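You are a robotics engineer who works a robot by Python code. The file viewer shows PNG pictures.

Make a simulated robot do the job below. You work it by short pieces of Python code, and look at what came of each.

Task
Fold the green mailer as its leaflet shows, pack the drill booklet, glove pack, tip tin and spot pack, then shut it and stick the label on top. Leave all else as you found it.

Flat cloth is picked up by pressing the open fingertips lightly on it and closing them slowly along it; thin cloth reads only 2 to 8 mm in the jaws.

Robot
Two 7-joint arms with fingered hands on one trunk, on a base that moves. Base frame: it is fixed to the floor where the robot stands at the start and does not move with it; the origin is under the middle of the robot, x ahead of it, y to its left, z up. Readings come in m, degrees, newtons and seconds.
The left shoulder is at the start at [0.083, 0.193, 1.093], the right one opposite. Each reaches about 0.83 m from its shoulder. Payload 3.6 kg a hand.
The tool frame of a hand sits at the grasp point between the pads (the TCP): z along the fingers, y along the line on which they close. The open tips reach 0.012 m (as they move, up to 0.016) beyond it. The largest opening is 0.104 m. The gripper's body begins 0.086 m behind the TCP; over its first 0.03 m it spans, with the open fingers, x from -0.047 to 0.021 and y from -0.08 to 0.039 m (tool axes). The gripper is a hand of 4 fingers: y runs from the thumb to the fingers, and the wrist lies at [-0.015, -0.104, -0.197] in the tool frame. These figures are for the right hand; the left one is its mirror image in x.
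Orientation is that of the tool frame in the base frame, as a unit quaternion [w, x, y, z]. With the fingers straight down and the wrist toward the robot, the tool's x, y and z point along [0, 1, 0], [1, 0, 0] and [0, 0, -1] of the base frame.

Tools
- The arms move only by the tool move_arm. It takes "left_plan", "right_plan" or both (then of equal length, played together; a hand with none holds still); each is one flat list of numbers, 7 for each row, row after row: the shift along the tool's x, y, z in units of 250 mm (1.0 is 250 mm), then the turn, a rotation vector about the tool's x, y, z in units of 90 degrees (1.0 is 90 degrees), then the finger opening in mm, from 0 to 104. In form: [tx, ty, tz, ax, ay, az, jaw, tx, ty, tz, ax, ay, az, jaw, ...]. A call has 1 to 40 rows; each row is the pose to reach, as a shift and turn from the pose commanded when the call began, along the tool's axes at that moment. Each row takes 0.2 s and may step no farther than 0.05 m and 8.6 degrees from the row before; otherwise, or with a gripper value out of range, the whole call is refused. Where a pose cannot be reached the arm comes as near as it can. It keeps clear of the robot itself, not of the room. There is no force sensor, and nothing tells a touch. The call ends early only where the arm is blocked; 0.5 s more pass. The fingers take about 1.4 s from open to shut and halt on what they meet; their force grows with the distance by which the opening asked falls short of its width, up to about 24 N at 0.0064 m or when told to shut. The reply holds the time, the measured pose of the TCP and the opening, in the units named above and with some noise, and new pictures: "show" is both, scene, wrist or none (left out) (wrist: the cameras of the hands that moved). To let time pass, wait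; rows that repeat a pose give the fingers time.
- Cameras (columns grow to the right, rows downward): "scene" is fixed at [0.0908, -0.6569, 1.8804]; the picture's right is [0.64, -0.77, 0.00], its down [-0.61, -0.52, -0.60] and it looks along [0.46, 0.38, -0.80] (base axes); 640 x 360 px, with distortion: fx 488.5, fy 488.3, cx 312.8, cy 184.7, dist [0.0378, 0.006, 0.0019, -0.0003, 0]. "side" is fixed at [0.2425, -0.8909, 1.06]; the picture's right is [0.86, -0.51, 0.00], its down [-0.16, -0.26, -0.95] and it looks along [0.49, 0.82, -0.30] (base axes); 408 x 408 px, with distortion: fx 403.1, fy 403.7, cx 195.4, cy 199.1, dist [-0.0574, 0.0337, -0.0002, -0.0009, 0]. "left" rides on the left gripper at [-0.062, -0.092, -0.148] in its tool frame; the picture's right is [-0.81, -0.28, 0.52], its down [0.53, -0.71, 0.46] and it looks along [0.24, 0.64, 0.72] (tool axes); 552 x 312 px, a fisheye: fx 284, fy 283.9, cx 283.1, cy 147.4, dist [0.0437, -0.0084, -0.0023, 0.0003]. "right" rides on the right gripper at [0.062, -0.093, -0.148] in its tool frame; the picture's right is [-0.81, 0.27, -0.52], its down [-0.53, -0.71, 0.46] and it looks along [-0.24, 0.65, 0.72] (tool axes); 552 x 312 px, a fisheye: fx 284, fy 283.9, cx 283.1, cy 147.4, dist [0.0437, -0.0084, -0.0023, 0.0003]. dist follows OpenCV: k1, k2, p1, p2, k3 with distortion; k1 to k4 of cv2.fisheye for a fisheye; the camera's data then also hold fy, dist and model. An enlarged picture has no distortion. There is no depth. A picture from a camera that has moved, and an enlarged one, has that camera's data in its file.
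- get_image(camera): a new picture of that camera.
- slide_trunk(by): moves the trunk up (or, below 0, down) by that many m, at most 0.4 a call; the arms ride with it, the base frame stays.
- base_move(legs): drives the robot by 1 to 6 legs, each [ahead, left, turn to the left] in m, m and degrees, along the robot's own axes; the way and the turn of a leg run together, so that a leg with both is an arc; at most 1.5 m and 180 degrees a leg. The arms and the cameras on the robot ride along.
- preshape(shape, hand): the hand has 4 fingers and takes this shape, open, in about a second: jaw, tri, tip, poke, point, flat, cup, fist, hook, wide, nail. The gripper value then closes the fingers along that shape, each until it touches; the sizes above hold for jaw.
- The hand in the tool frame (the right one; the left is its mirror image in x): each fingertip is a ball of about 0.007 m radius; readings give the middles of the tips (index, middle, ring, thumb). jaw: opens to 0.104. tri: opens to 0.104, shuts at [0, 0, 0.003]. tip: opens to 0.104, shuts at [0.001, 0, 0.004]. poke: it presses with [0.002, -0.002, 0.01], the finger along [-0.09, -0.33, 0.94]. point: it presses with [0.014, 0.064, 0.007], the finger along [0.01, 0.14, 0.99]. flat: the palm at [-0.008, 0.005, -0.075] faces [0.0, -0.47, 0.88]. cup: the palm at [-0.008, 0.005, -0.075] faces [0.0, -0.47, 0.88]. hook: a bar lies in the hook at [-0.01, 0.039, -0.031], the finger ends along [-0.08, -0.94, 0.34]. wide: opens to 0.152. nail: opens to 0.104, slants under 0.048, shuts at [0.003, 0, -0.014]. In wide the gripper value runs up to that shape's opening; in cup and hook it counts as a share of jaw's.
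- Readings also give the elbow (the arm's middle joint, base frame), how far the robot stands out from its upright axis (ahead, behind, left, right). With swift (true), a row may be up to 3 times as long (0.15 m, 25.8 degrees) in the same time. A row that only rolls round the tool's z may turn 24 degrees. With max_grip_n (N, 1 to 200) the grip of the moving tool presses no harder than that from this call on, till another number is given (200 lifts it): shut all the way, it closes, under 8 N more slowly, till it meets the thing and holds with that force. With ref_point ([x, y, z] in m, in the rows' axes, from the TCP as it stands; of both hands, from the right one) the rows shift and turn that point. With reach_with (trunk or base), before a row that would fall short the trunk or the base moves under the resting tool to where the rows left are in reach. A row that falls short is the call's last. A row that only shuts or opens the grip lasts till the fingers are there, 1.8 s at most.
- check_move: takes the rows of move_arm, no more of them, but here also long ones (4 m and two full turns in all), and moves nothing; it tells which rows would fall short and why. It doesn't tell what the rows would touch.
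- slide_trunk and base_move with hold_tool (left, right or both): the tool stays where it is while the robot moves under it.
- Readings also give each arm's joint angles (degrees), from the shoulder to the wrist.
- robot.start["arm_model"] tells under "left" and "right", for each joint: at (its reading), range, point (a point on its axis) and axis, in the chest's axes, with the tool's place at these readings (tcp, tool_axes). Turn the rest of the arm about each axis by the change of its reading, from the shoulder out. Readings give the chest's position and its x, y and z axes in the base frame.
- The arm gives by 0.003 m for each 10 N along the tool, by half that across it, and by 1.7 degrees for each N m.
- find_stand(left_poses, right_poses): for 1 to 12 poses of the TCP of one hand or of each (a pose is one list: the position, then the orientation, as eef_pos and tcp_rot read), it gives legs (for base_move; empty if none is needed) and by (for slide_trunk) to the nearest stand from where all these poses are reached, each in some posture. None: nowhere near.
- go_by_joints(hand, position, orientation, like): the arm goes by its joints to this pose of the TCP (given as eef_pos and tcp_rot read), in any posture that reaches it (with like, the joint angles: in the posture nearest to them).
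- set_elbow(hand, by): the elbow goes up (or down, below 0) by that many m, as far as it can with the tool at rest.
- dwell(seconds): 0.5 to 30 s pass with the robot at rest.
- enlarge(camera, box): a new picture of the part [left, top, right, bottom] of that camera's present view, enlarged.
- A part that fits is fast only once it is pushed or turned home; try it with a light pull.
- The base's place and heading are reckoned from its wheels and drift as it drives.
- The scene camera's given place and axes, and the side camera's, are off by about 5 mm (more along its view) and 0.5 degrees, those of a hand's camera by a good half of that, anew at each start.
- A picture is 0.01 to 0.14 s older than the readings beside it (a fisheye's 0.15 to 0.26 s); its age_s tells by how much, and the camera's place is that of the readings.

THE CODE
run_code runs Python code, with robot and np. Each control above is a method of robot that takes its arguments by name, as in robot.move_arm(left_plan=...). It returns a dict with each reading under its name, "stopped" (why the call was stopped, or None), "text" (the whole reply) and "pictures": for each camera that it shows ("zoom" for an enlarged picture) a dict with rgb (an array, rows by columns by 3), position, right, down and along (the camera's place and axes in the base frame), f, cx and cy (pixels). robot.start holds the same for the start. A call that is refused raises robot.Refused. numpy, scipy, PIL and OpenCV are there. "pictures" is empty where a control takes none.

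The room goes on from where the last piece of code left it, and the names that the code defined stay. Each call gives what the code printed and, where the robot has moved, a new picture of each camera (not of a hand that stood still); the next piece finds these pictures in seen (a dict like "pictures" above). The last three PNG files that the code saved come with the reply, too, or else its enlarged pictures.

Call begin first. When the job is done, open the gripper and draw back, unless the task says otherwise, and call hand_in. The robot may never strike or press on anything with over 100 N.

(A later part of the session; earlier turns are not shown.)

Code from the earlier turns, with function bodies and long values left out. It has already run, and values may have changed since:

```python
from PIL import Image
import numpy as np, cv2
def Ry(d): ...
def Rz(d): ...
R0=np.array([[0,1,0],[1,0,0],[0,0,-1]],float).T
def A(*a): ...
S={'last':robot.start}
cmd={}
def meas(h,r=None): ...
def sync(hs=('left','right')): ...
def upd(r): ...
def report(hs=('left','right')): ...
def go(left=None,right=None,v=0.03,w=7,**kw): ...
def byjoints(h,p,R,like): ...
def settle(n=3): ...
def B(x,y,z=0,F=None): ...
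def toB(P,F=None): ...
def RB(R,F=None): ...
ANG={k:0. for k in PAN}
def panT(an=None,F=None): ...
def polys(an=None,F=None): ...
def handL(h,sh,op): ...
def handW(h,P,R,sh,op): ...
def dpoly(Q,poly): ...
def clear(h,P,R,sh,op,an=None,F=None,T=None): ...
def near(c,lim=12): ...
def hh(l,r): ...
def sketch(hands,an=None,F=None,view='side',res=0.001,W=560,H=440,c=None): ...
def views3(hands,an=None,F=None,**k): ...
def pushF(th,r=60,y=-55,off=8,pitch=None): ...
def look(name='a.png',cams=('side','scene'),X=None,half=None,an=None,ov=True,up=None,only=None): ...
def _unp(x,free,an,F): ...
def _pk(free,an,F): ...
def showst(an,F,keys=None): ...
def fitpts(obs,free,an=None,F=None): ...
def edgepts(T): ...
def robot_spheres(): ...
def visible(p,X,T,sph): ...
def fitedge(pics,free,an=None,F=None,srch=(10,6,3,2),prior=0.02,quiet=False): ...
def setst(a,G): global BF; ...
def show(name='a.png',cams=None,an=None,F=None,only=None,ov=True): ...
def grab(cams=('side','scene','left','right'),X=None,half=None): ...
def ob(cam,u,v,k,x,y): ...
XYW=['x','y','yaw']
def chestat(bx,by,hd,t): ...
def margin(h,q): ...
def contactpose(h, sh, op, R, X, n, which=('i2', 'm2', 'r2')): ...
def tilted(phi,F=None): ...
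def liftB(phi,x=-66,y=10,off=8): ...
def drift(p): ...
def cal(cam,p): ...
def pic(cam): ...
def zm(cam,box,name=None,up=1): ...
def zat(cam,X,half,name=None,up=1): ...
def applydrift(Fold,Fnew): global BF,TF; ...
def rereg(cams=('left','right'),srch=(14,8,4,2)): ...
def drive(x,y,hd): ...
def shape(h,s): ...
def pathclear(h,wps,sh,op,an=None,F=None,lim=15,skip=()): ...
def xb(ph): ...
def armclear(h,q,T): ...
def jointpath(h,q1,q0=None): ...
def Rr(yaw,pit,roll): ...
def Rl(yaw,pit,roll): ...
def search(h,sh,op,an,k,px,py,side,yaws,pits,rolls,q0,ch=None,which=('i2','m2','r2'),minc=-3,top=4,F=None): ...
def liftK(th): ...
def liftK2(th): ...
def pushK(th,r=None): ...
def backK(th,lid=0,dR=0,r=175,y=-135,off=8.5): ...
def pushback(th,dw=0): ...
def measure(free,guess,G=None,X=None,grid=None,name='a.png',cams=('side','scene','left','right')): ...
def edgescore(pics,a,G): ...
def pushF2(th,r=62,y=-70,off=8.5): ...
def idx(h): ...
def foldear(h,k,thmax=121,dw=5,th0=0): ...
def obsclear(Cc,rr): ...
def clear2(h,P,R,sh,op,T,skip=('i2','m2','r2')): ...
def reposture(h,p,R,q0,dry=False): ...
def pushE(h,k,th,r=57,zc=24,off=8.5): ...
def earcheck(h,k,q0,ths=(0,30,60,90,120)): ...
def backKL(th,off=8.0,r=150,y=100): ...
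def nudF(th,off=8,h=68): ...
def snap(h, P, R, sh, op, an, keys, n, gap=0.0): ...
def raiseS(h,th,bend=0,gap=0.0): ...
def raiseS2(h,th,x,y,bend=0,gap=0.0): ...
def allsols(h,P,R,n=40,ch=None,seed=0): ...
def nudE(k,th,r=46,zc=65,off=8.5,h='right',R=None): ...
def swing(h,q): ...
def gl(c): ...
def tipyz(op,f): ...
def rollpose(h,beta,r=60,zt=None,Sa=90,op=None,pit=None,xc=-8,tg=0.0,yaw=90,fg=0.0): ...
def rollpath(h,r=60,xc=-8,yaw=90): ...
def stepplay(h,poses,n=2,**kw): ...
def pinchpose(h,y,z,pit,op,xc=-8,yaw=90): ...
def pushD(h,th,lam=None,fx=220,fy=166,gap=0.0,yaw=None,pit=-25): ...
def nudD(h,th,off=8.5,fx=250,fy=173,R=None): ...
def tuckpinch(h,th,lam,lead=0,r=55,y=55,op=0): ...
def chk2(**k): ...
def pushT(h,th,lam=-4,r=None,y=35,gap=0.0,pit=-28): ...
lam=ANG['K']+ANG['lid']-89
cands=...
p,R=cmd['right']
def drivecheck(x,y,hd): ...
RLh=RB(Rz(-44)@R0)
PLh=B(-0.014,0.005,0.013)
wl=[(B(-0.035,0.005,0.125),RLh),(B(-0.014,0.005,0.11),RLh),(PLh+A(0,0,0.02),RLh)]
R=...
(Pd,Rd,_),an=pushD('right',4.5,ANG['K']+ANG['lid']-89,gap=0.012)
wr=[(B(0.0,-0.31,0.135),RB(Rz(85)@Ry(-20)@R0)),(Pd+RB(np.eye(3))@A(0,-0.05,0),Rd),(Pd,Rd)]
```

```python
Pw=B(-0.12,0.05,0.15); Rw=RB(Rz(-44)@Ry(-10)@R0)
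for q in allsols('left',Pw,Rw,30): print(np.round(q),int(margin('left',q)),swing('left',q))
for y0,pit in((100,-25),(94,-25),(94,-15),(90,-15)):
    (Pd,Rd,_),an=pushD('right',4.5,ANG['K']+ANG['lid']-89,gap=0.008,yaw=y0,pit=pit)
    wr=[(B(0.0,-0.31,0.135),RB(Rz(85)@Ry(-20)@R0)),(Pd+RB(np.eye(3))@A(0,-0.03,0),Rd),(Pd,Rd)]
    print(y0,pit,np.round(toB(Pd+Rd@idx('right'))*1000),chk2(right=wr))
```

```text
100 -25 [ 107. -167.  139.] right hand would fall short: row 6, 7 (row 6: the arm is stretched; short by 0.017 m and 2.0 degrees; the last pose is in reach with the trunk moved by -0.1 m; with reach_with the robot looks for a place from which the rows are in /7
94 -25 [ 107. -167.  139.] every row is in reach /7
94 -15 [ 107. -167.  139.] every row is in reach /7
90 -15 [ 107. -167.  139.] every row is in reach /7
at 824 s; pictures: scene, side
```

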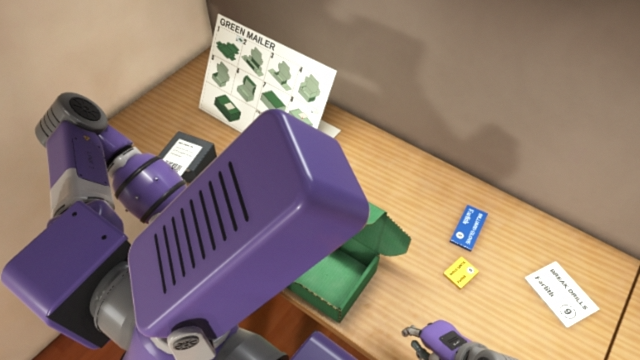

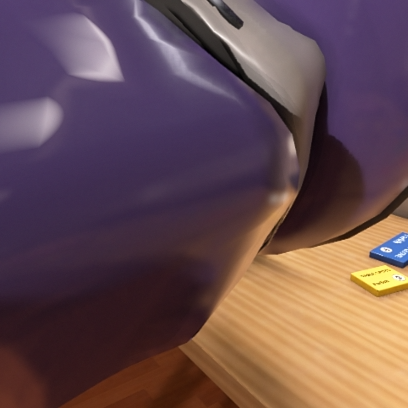

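```python
qa=np.array(S['last']['left_joint angles'])
res=[]
for Pw,Rw in ((B(-0.06,0.0,0.14),RB(Rz(-44)@R0)),(B(-0.08,-0.04,0.15),RB(Rz(-44)@Ry(-5)@R0)),(B(-0.07,-0.06,0.17),RB(Rz(-50)@R0)),(B(-0.05,0.22,0.13),RB(Rz(-44)@R0))):
    for q in allsols('left',Pw,Rw,16):
        print(np.round(toB(Pw)*1000),np.round(q),int(margin('left',q)),swing('left',q)[:2]); res.append((Pw,Rw,q))
```

```text
[-60.   0. 140.] [-52. 138.  42. 136.  23. -42.  85.] 7 ((28.7, 'dL', 'r1'), 'other 218 cam 603')
[-60.   0. 140.] [  24.    7.  -13.  136. -157.  100.  164.] 7 ((46.2, 'tuck', 'palm'), 'other 117 cam 393')
[-60.   0. 140.] [  75.   54.  -78.  136. -142.   63. -139.] 7 ((30.1, 'F', 'r2'), 'other 200 cam 476')
[-60.   0. 140.] [ -56.  135.   48.  136. -154.   44. -102.] 7 ((13.2, 'SL', 'm2'), 'other 218 cam 605')
[-60.   0. 140.] [ 61.  51. -62. 136.  38. -69.  33.] 7 ((46.2, 'tuck', 'palm'), 'other 158 cam 455')
[-80. -40. 150.] [-57. 143.  46. 141.  15. -52.  94.] 3 ((35.2, 'IL', 'i2'), 'other 176 cam 578')
[-80. -40. 150.] [  71.   48.  -77.  140. -153.   68. -132.] 3 ((38.6, 'F', 'm2'), 'other 173 cam 475')
[-80. -40. 150.] [ 72.  49. -78. 141.  27. -67.  48.] 3 ((50.2, 'F', 'm2'), 'other 155 cam 458')
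[-70. -60. 170.] [-57. 144.  57. 136.  36. -48.  74.] 3 ((33.0, 'dL', 'r1'), 'other 155 cam 559')
[-70. -60. 170.] [  90.   43.  -88.  136. -138.   66. -132.] 8 ((47.3, 'tuck', 'palm'), 'other 155 cam 468')
[-70. -60. 170.] [ -57.  144.   57.  136. -144.   48. -106.] 3 ((29.6, 'tuck', 'r2'), 'other 155 cam 559')
[-70. -60. 170.] [ 79.  42. -76. 136.  42. -72.  41.] 8 ((47.3, 'tuck', 'palm'), 'other 136 cam 452')
[-70. -60. 170.] [ 121.   37. -120.  136. -143.   49. -109.] 8 ((35.4, 'F', 'r2'), 'other 155 cam 456')
[-50. 220. 130.] [ 118.  -17.  123.  123.  -59.  -95. -155.] 6 ((56.2, 'tuck', 'r2'), 'other 178 cam 458')
[-50. 220. 130.] [-11.  90.   5. 123. -99.  30. 169.] 3 ((33.9, 'tuck', 'r2'), 'other 215 cam 586')
[-50. 220. 130.] [  11.   42.   16.  123. -114.   80.  151.] 20 ((22.8, 'dL', 'r2'), 'other 205 cam 528')
[-50. 220. 130.] [ -14.  117.   -9.  123. -134.    1. -142.] 20 ((38.3, 'SL', 'r2'), 'other 221 cam 603')
[-50. 220. 130.] [ -14.  118.   -9.  123. -151.    1. -125.] 13 ((35.0, 'SL', 'm1'), 'other 220 cam 599')
[-50. 220. 130.] [-15. 122. -10. 123. 105.   4. -19.] 20 ((24.6, 'dL', 'r2'), 'other 235 cam 626')
[-50. 220. 130.] [ 41.  90. -46. 123.  81. -30. -11.] 20 ((22.4, 'dL', 'r1'), 'other 209 cam 593')
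[-50. 220. 130.] [ 94.  90. -99. 123. -99.  30. 169.] 3 ((31.8, 'tuck', 'r2'), 'other 230 cam 572')
[-50. 220. 130.] [129.  -8. 134. 123. 115.  82.  18.] 12 ((28.3, 'tuck', 'r1'), 'other 214 cam 586')
at 824 s; pictures: none, as the robot has not moved
```

```python
byjoints('left',B(-0.07,-0.06,0.17),RB(Rz(-50)@R0),[79,42,-76,136,42,-72,41]); settle(1); sync(['left'])
wl=[(B(-0.035,-0.01,0.125),RLh),(B(-0.014,0.005,0.11),RLh),(PLh+A(0,0,0.02),RLh)]
pathclear('left',wl,'jaw',104); go(left=wl,v=0.02); print(armclear('left',S['last']['left_joint angles'],panT()))
measure(XYW+['F','K','lid','tuck','dL','dR'],{},cams=('scene','left','right'))
```

```text
L p [ 0.4559 -0.3554  0.9304] err mm [0. 0. 0.] deg [0. 0. 0.] open 0.0972 q [ 78  42 -75 136  41 -73  41] elb [0.34 0.01 1.08]
left min clearance (16.3, 'F', 't2') at 13 of 14
L p [ 0.5039 -0.2852  0.7953] err mm [-1.8 -0.1  1.3] deg [ 0.   0.3 -0.4] open 0.0972 q [ 64  48 -77 115  33 -48  31] elb [0.28 0.03 1.05]
(68, 'dL')
score 263 box in table frame [-68.1   4.9   0. ] yaw 0.5 {} {'F': 89.7, 'K': 81.6, 'lid': 5.1, 'tuck': 66.6, 'eFL': 90.0, 'eKL': 90.0, 'dL': 96.3, 'SL': 89.7, 'PL': 90.1, 'IL': 90.1, 'eFR': 90.0, 'eKR': 90.0, 'dR': 5.5, 'SR': 90.0, 'PR': 90.0, 'IR': 90.0}
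at 833 s; pictures: scene, left, side, a.png
```

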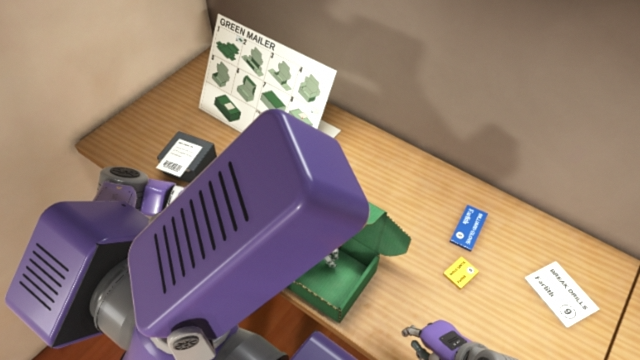

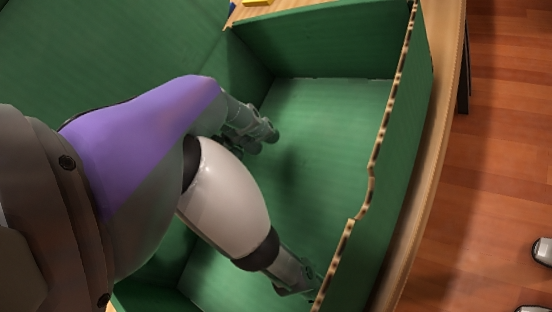

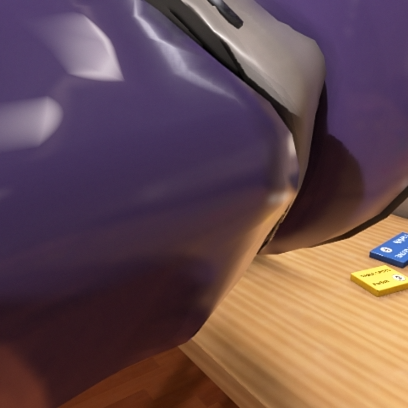

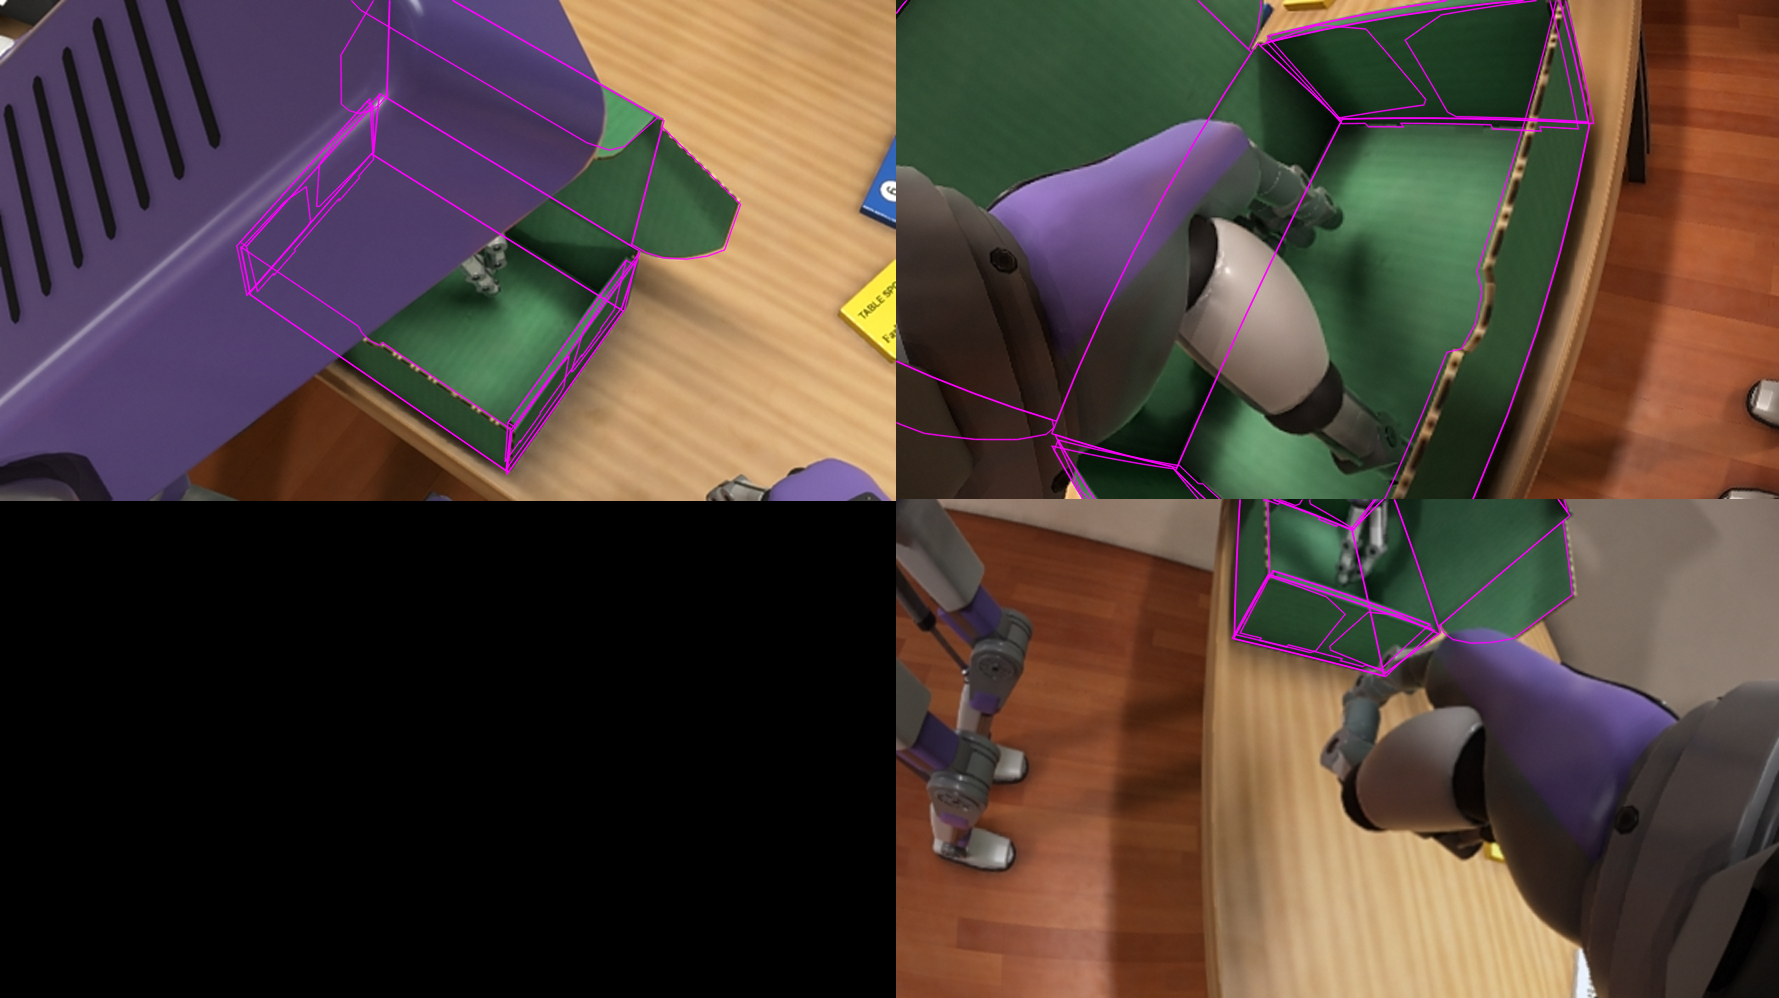

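```python
ANG['tuck']=77
go(left=[(PLh+A(0,0,0.004),RLh),(PLh+A(0,0,-0.008),RLh)],v=0.008)
lam=ANG['K']+ANG['lid']-89
def pD(th,gap=0,dl=0): return pushD('right',th,lam+dl+np.interp(th,[5,18,30,45,60,90,125],[0,8,12,12,9,3,0]),gap=gap,yaw=np.interp(th,[0,40,90,125],[94,94,85,72]))[0]
Pd,Rd,_=pD(5,0.008)
wr=[(B(0.0,-0.31,0.135),RB(Rz(85)@Ry(-20)@R0)),(Pd+RB(np.eye(3))@A(0,-0.035,0),Rd),(Pd,Rd)]
pathclear('right',wr,'point',0); go(right=wr,v=0.02)
go(right=[pD(t) for t in (5,18,30,45)],v=0.005); report(['left'])
measure(XYW+['K','lid','dR'],{},grid=[{'lid':l,'dR':d,'K':84} for l,d in((16,45),(23,35),(11,50))],X=B(0.04,-0.08,0.12),cams=('scene','left','right'))
```

```text
L p [ 0.5055 -0.2851  0.7717] err mm [-0.2 -0.   5.7] deg [-0.6 -1.1 -0.4] open 0.0959 q [ 61  47 -77 111  30 -44  31] elb [0.28 0.03 1.04]
right min clearance (8.5, 'dR', 'i2') at 18 of 19
R p [ 0.6611 -0.5012  0.8732] err mm [-1.4  0.7 -0.2] deg [ 0.   0.  -0.2] open 0.0959 q [ 74  22 -24  37 -86  95  82] elb [ 0.42 -0.66  1.06]
R p [ 0.6071 -0.4966  0.8694] err mm [ 0.4 -0.2  0.4] deg [ 0.2  0.1 -0.5] open 0.0959 q [ 58  27 -19  65 -85  92  94] elb [ 0.36 -0.7   1.01]
L p [ 0.507  -0.2862  0.7737] err mm [ 1.3 -1.1  7.7] deg [-0.8 -1.  -0.4] open 0.0939 q [ 61  47 -77 111  29 -44  31] elb [0.28 0.03 1.04]
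score 238 box in table frame [-68.1   4.8   0. ] yaw 0.4 {} {'F': 89.7, 'K': 86.2, 'lid': 14.6, 'tuck': 77.0, 'eFL': 90.0, 'eKL': 90.0, 'dL': 96.3, 'SL': 89.7, 'PL': 90.1, 'IL': 90.1, 'eFR': 90.0, 'eKR': 90.0, 'dR': 39.0, 'SR': 90.0, 'PR': 90.0, 'IR': 90.0}
at 845 s; pictures: scene, right, left, side, a.png
```

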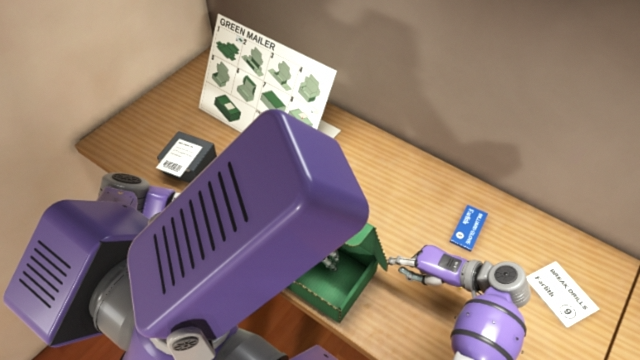

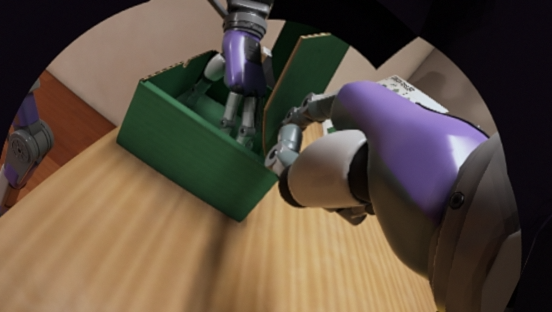

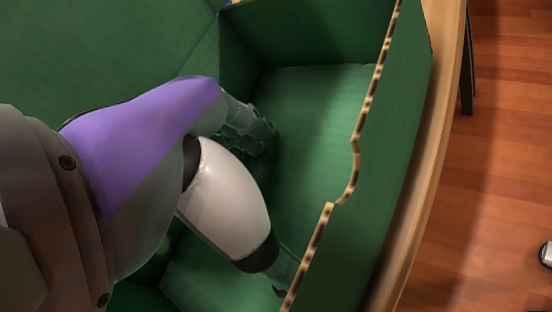

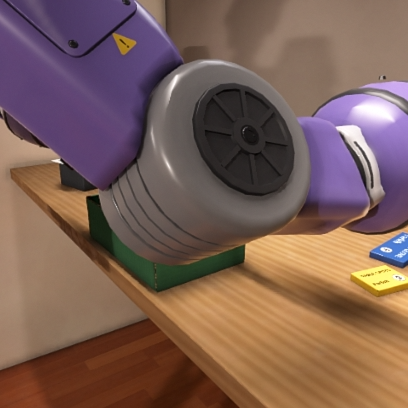

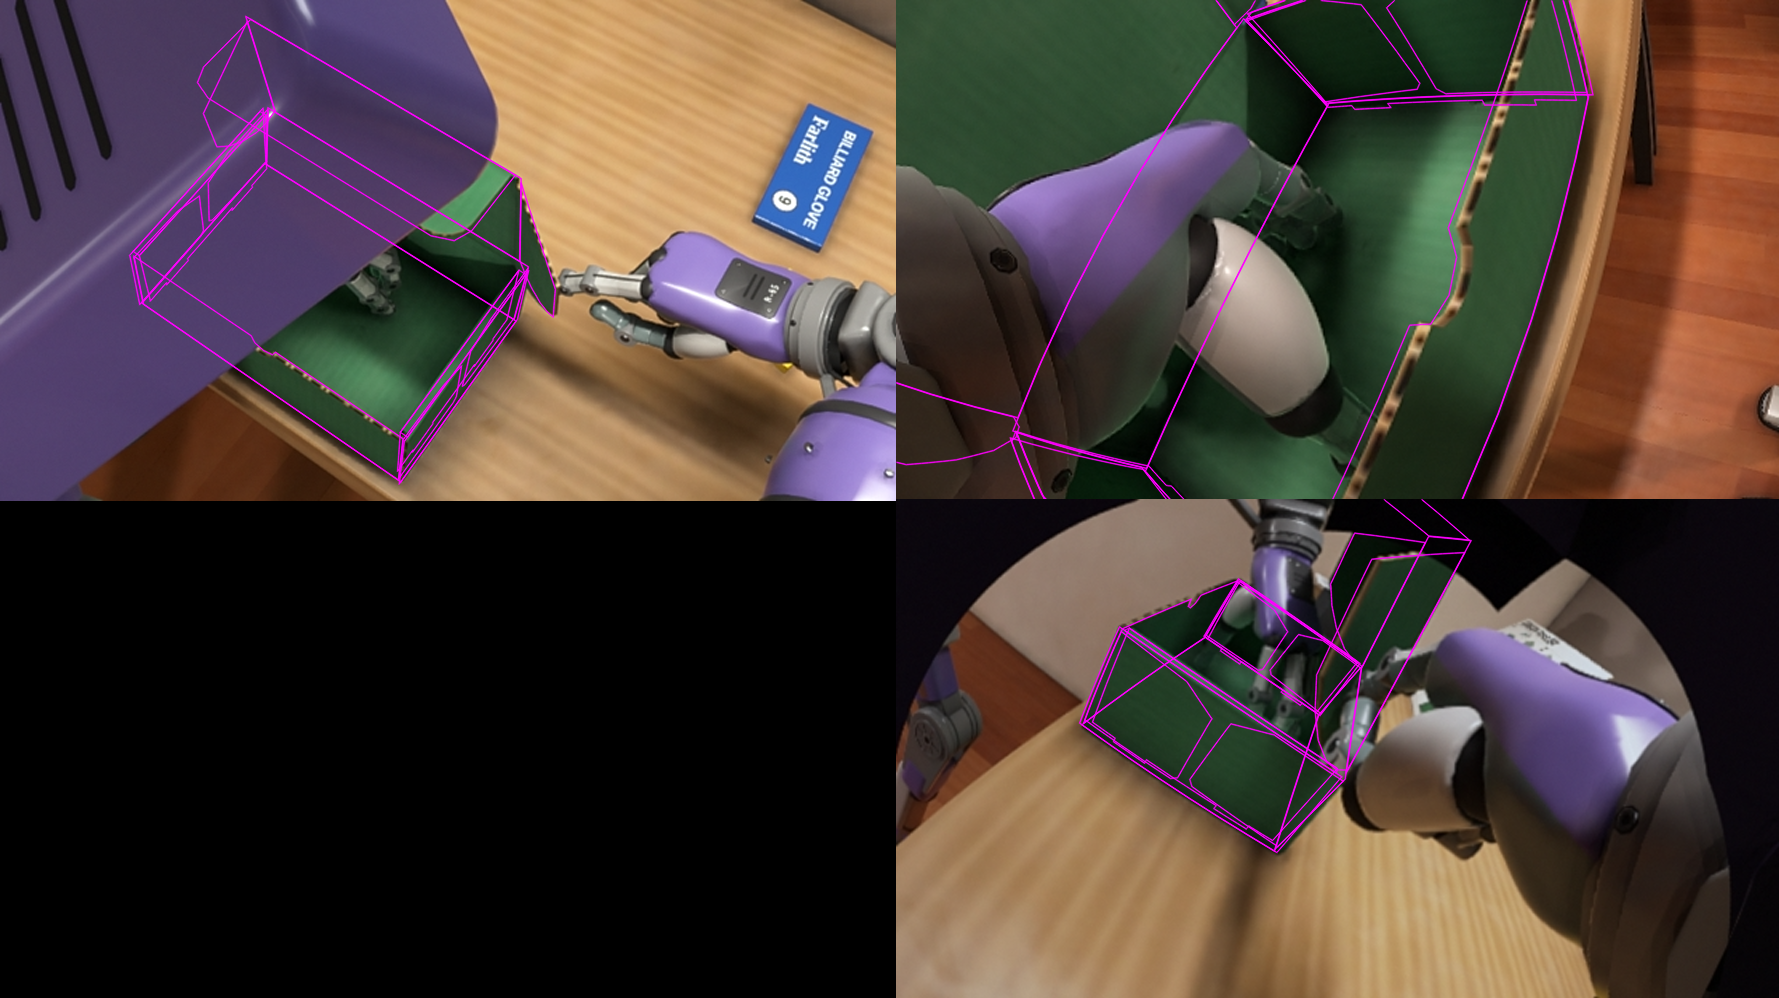

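```python
go(right=[pD(t) for t in (60,75,90,105,120)],v=0.005); report(['left'])
measure(XYW+['K','lid','dR','F'],{},grid=[{'lid':l,'dR':d} for l,d in((2,120),(8,116),(-4,118))],X=B(0.04,-0.08,0.12),name='b.png',cams=('scene','left','right'))
upd(robot.dwell(seconds=5))
lam2=ANG['K']+ANG['lid']-89
go(right=[pushD('right',t,lam2)[0] for t in (105,90,80)]+[pushD('right',80,lam2,gap=0.03)[0]],v=0.01)
measure(XYW+['K','lid','dR','F'],{},grid=[{'dR':d} for d in(86,94,100)],X=B(0.04,-0.08,0.12),cams=('scene','left','right'))
```

```text
R p [ 0.5695 -0.4403  0.8793] err mm [-0.  1.  2.] deg [0.3 0.3 0. ] open 0.0001 q [ 39  28 -15  98 -96  71 121] elb [ 0.28 -0.71  0.96]
L p [ 0.5069 -0.2862  0.7738] err mm [ 1.2 -1.1  7.8] deg [-0.7 -1.  -0.4] open 0.0939 q [ 61  47 -77 111  30 -44  31] elb [0.28 0.03 1.04]
score 240 box in table frame [-68.4   4.7   0. ] yaw 0.5 {} {'F': 90.5, 'K': 88.2, 'lid': 1.7, 'tuck': 77.0, 'eFL': 90.0, 'eKL': 90.0, 'dL': 96.3, 'SL': 89.7, 'PL': 90.1, 'IL': 90.1, 'eFR': 90.0, 'eKR': 90.0, 'dR': 122.1, 'SR': 90.0, 'PR': 90.0, 'IR': 90.0}
R p [ 0.5866 -0.5033  0.8751] err mm [-0.7  1.1 -0. ] deg [ 0.3 -0.1 -0.1] open 0.0958 q [ 49  31 -15  78 -84  86 102] elb [ 0.32 -0.72  0.99]
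score 287 box in table frame [-67.1   4.9   0. ] yaw 0.1 {} {'F': 89.6, 'K': 90.0, 'lid': -1.1, 'tuck': 77.0, 'eFL': 90.0, 'eKL': 90.0, 'dL': 96.3, 'SL': 89.7, 'PL': 90.1, 'IL': 90.1, 'eFR': 90.0, 'eKR': 90.0, 'dR': 101.1, 'SR': 90.0, 'PR': 90.0, 'IR': 90.0}
at 861 s; pictures: scene, right, side, b.png, a.png
```

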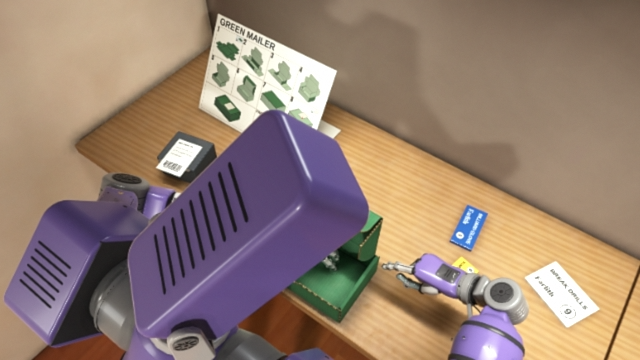

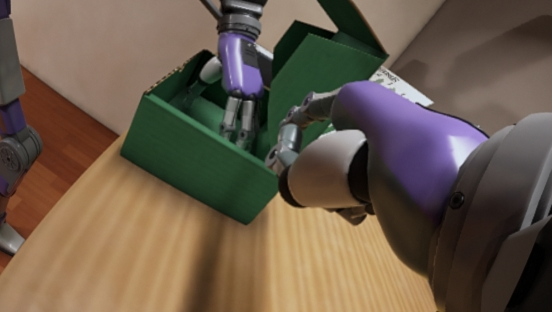

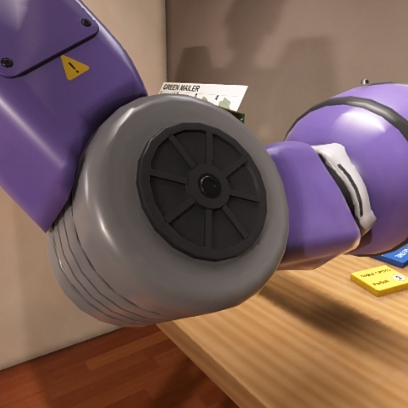

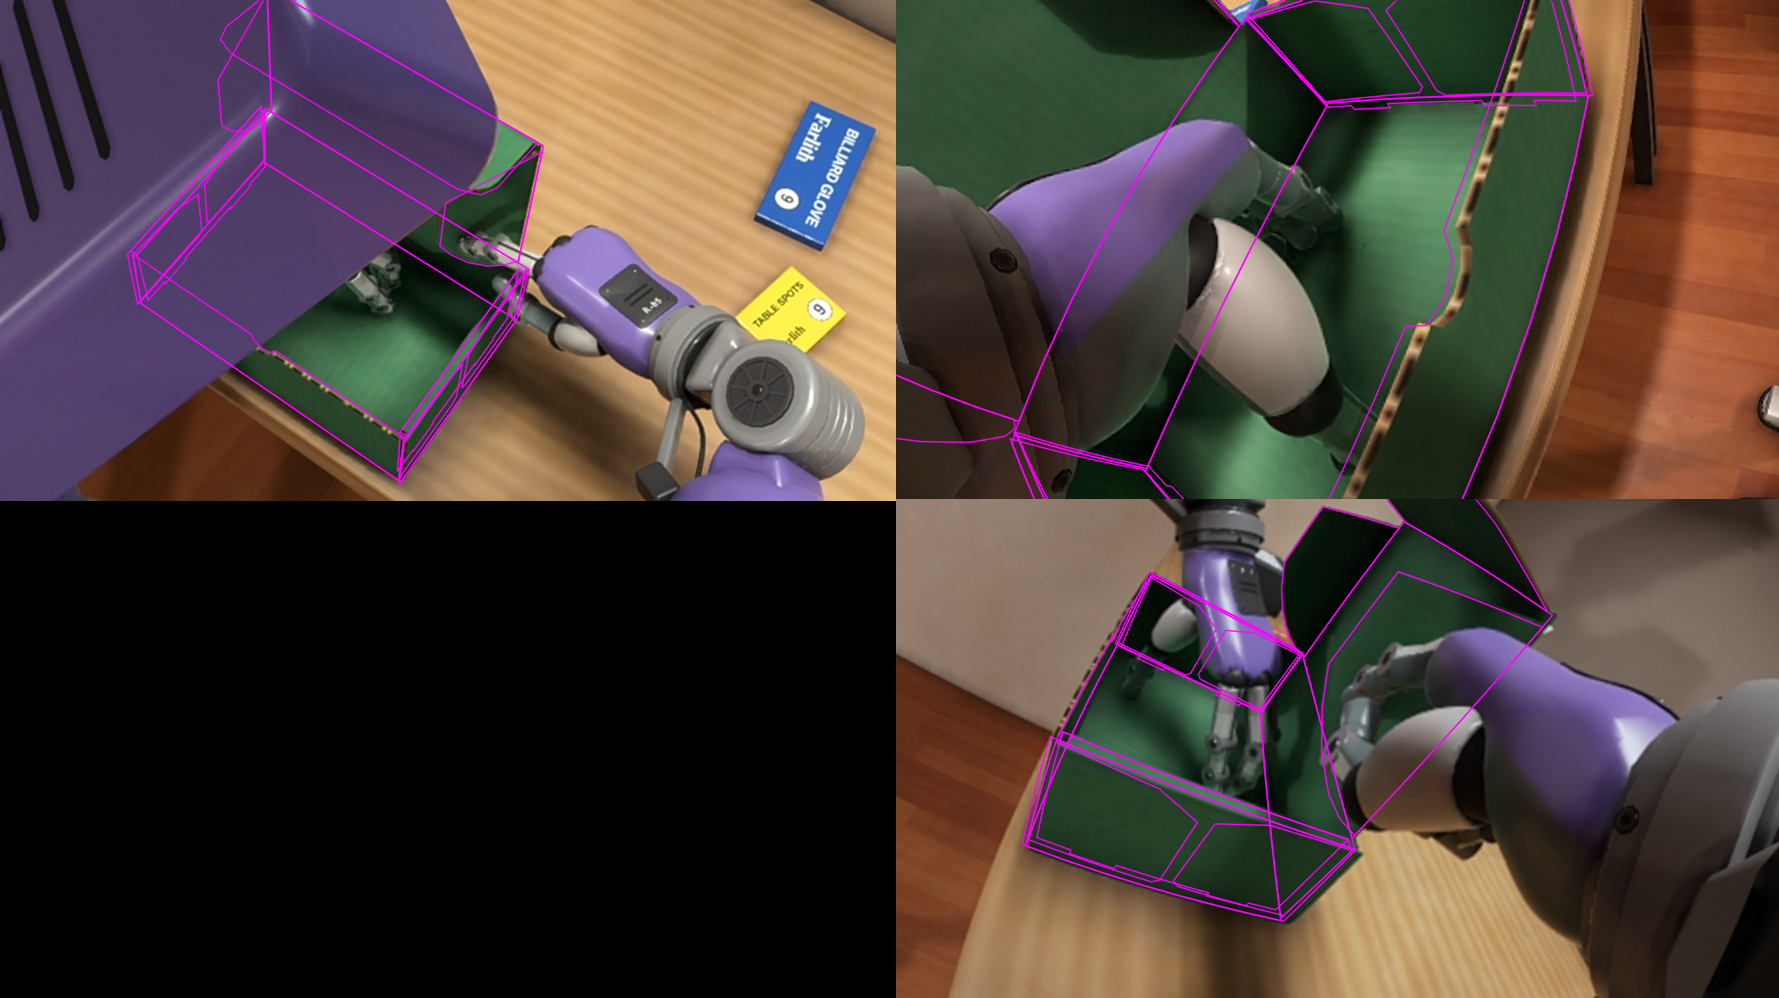

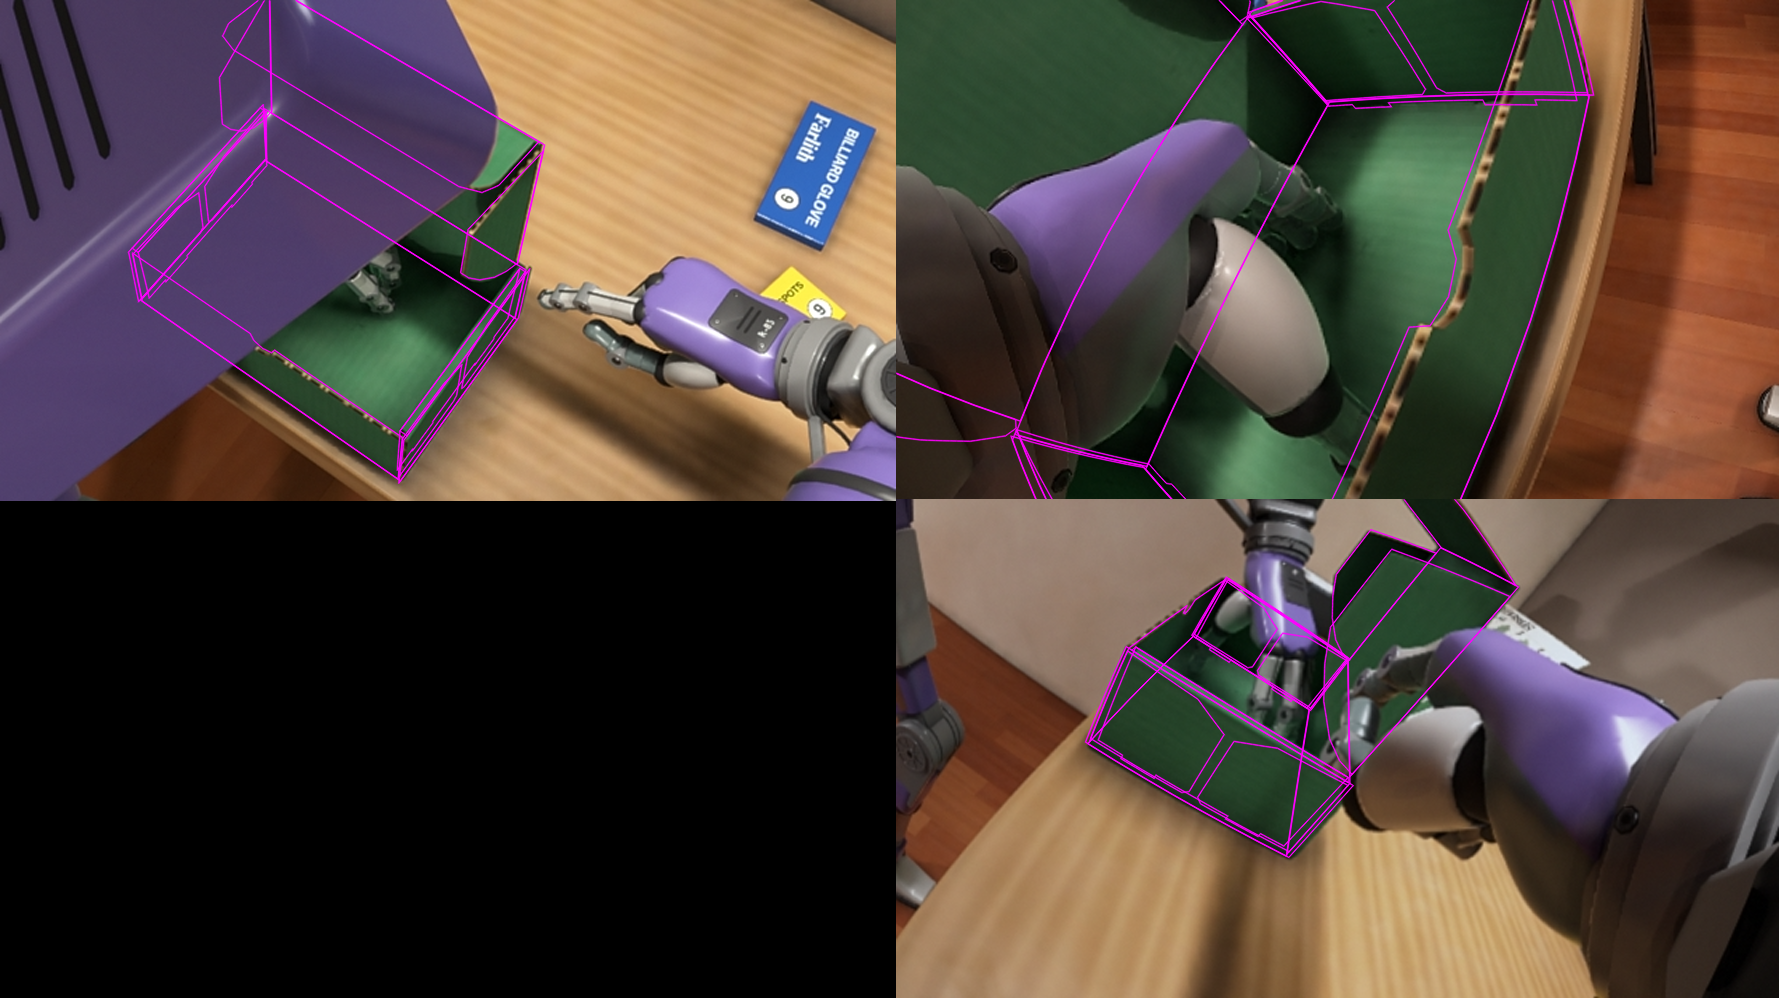

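```python
p,R=cmd['left']
wl=[(p+A(0,0,0.03),R),(B(-0.025,0.005,0.115),R),(B(-0.05,0.02,0.125),R)]; pathclear('left',wl[1:],'jaw',104,skip=('t2','m2','i2','r2')); go(left=wl,v=0.02)
go(right=[(B(0.05,-0.30,0.13),RB(Rz(40)@Ry(-15)@R0))]); shape('right','jaw')
go(right=[(A(0.58,-0.62,0.90),Rz(-10)@Ry(-10)@R0)])
pb=zm('scene',[510,240,620,340],'a.png',1); pg=zm('scene',[420,195,520,300],'b.png',1); ps=zm('side',[330,215,408,310],'c.png',1)
```

```text
left min clearance (15.9, 'F', 't1') at 3 of 11
L p [ 0.4699 -0.2731  0.8863] err mm [ 0.1 -0.   0.3] deg [-0.   0.1 -0.3] open 0.099 q [ 70  57 -74 133  39 -59  35] elb [0.27 0.07 1.1 ]
R p [ 0.5929 -0.5836  0.8895] err mm [-0.1  1.3 -1.5] deg [ 0.1  0.2 -0. ] open 0.0958 q [  27   40   -2  110 -114   61  152] elb [ 0.22 -0.77  0.98]
right hand would fall short: row 7, 8 (row 7: joint 5, 7 at its end (1 is at the shoulder); short by 0.003 m and 8.0 degrees; another posture of the arm reaches the last pose; with reach_with the robot looks for a place from which the rows are in reach)
right fingertips at the last pose, as now bent (base frame): [[0.637, -0.623, 0.908], [0.635, -0.64, 0.907], [0.632, -0.656, 0.911], [0.522, -0.609, 0.889]]
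Traceback (most recent call last):
  File "code143", line 4, in <module>
    go(right=[(A(0.58,-0.62,0.90),Rz(-10)@Ry(-10)@R0)])
    ~~^^^^^^^^^^^^^^^^^^^^^^^^^^^^^^^^^^^^^^^^^^^^^^^^^
  File "code13", line 8, in play
    print(r['text']); raise Stop('reach')
                      ^^^^^^^^^^^^^^^^^^^
Stop: reach
at 869 s; pictures: scene, right, left, side
```

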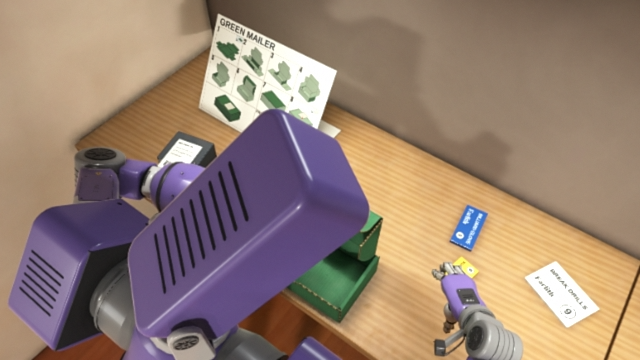

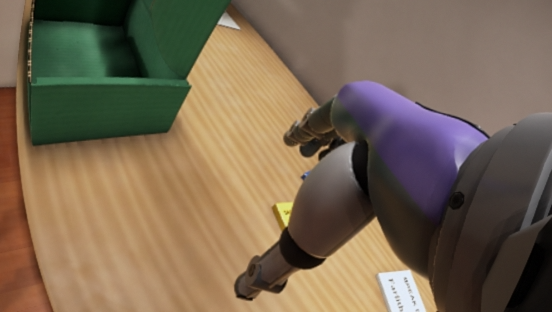

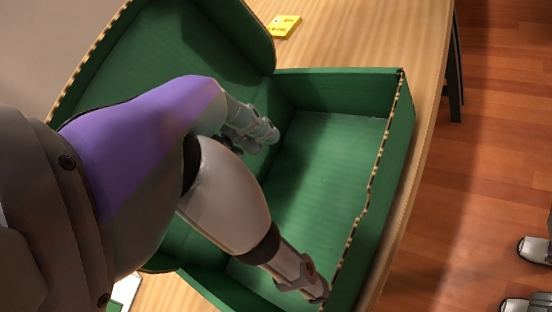

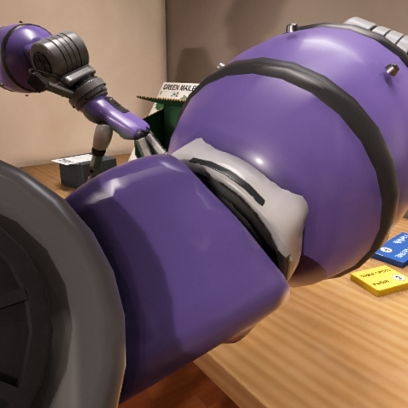

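```python
Pw=A(0.60,-0.68,0.92); Rw=Rz(-10)@Ry(-5)@R0
for q in allsols('right',Pw,Rw,24): print(np.round(q),int(margin('right',q)),swing('right',q))
```

```text
[ 134.  -20.  138.  121.  -32.  -53. -117.] 3 ((106.9, 'table', 't2'), 'other 241 cam 131', array([ 0.31, -1.09,  0.89]), array([ 0.7 , -0.58,  1.45]))
[-32. 117.  23. 121.  29. -46. 102.] 23 ((106.9, 'table', 't2'), 'other 241 cam 59', array([ 0.58, -0.68,  0.89]), array([ 0.64, -0.58,  1.03]))
[  50.   71.  -41.  121. -148.   66. -116.] 16 ((106.9, 'table', 't2'), 'other 241 cam 60', array([ 0.59, -0.68,  0.89]), array([ 0.66, -0.58,  0.95]))
[  86.   77.  -83.  121. -147.   60. -105.] 17 ((106.9, 'table', 't2'), 'other 214 cam 91', array([ 0.59, -0.68,  0.89]), array([ 0.67, -0.56,  0.96]))
[ 76.  76. -72. 121.  33. -61.  73.] 23 ((52.7, 'lid', 'i2'), 'other 190 cam 82', array([ 0.59, -0.68,  0.89]), array([ 0.69, -0.46,  1.1 ]))
[134. -20. 138. 121. 148.  53.  63.] 3 ((90.4, 'table', 'i2'), 'other 241 cam 20', array([ 0.15, -0.91,  0.88]), array([ 0.63, -0.56,  1.44]))
[ 30.  48.  -6. 121.  26. -80.  39.] 23 ((100.6, 'lid', 'i2'), 'other 224 cam 103', array([ 0.59, -0.7 ,  0.89]), array([ 0.71, -0.53,  1.13]))
at 869 s; pictures: none, as the robot has not moved
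```

```python
byjoints('right',Pw,Rw,[30,48,-6,121,26,-80,39]); settle(1); sync(['right'])
pb=zm('scene',[510,245,620,335],'a.png',2); pg=zm('scene',[420,195,520,300],'b.png',2); pw=pic('right'); Image.fromarray(cv2.resize(pw['rgb'],None,fx=2,fy=2,interpolation=cv2.INTER_CUBIC)).save('c.png')
```

```text
R p [ 0.599  -0.6789  0.9193] err mm [0. 0. 0.] deg [0. 0. 0.] open 0.0972 q [ 30  48  -6 121  26 -80  39] elb [ 0.23 -0.8   1.01]
at 877 s; pictures: scene, right, side, a.png, b.png, c.png
```

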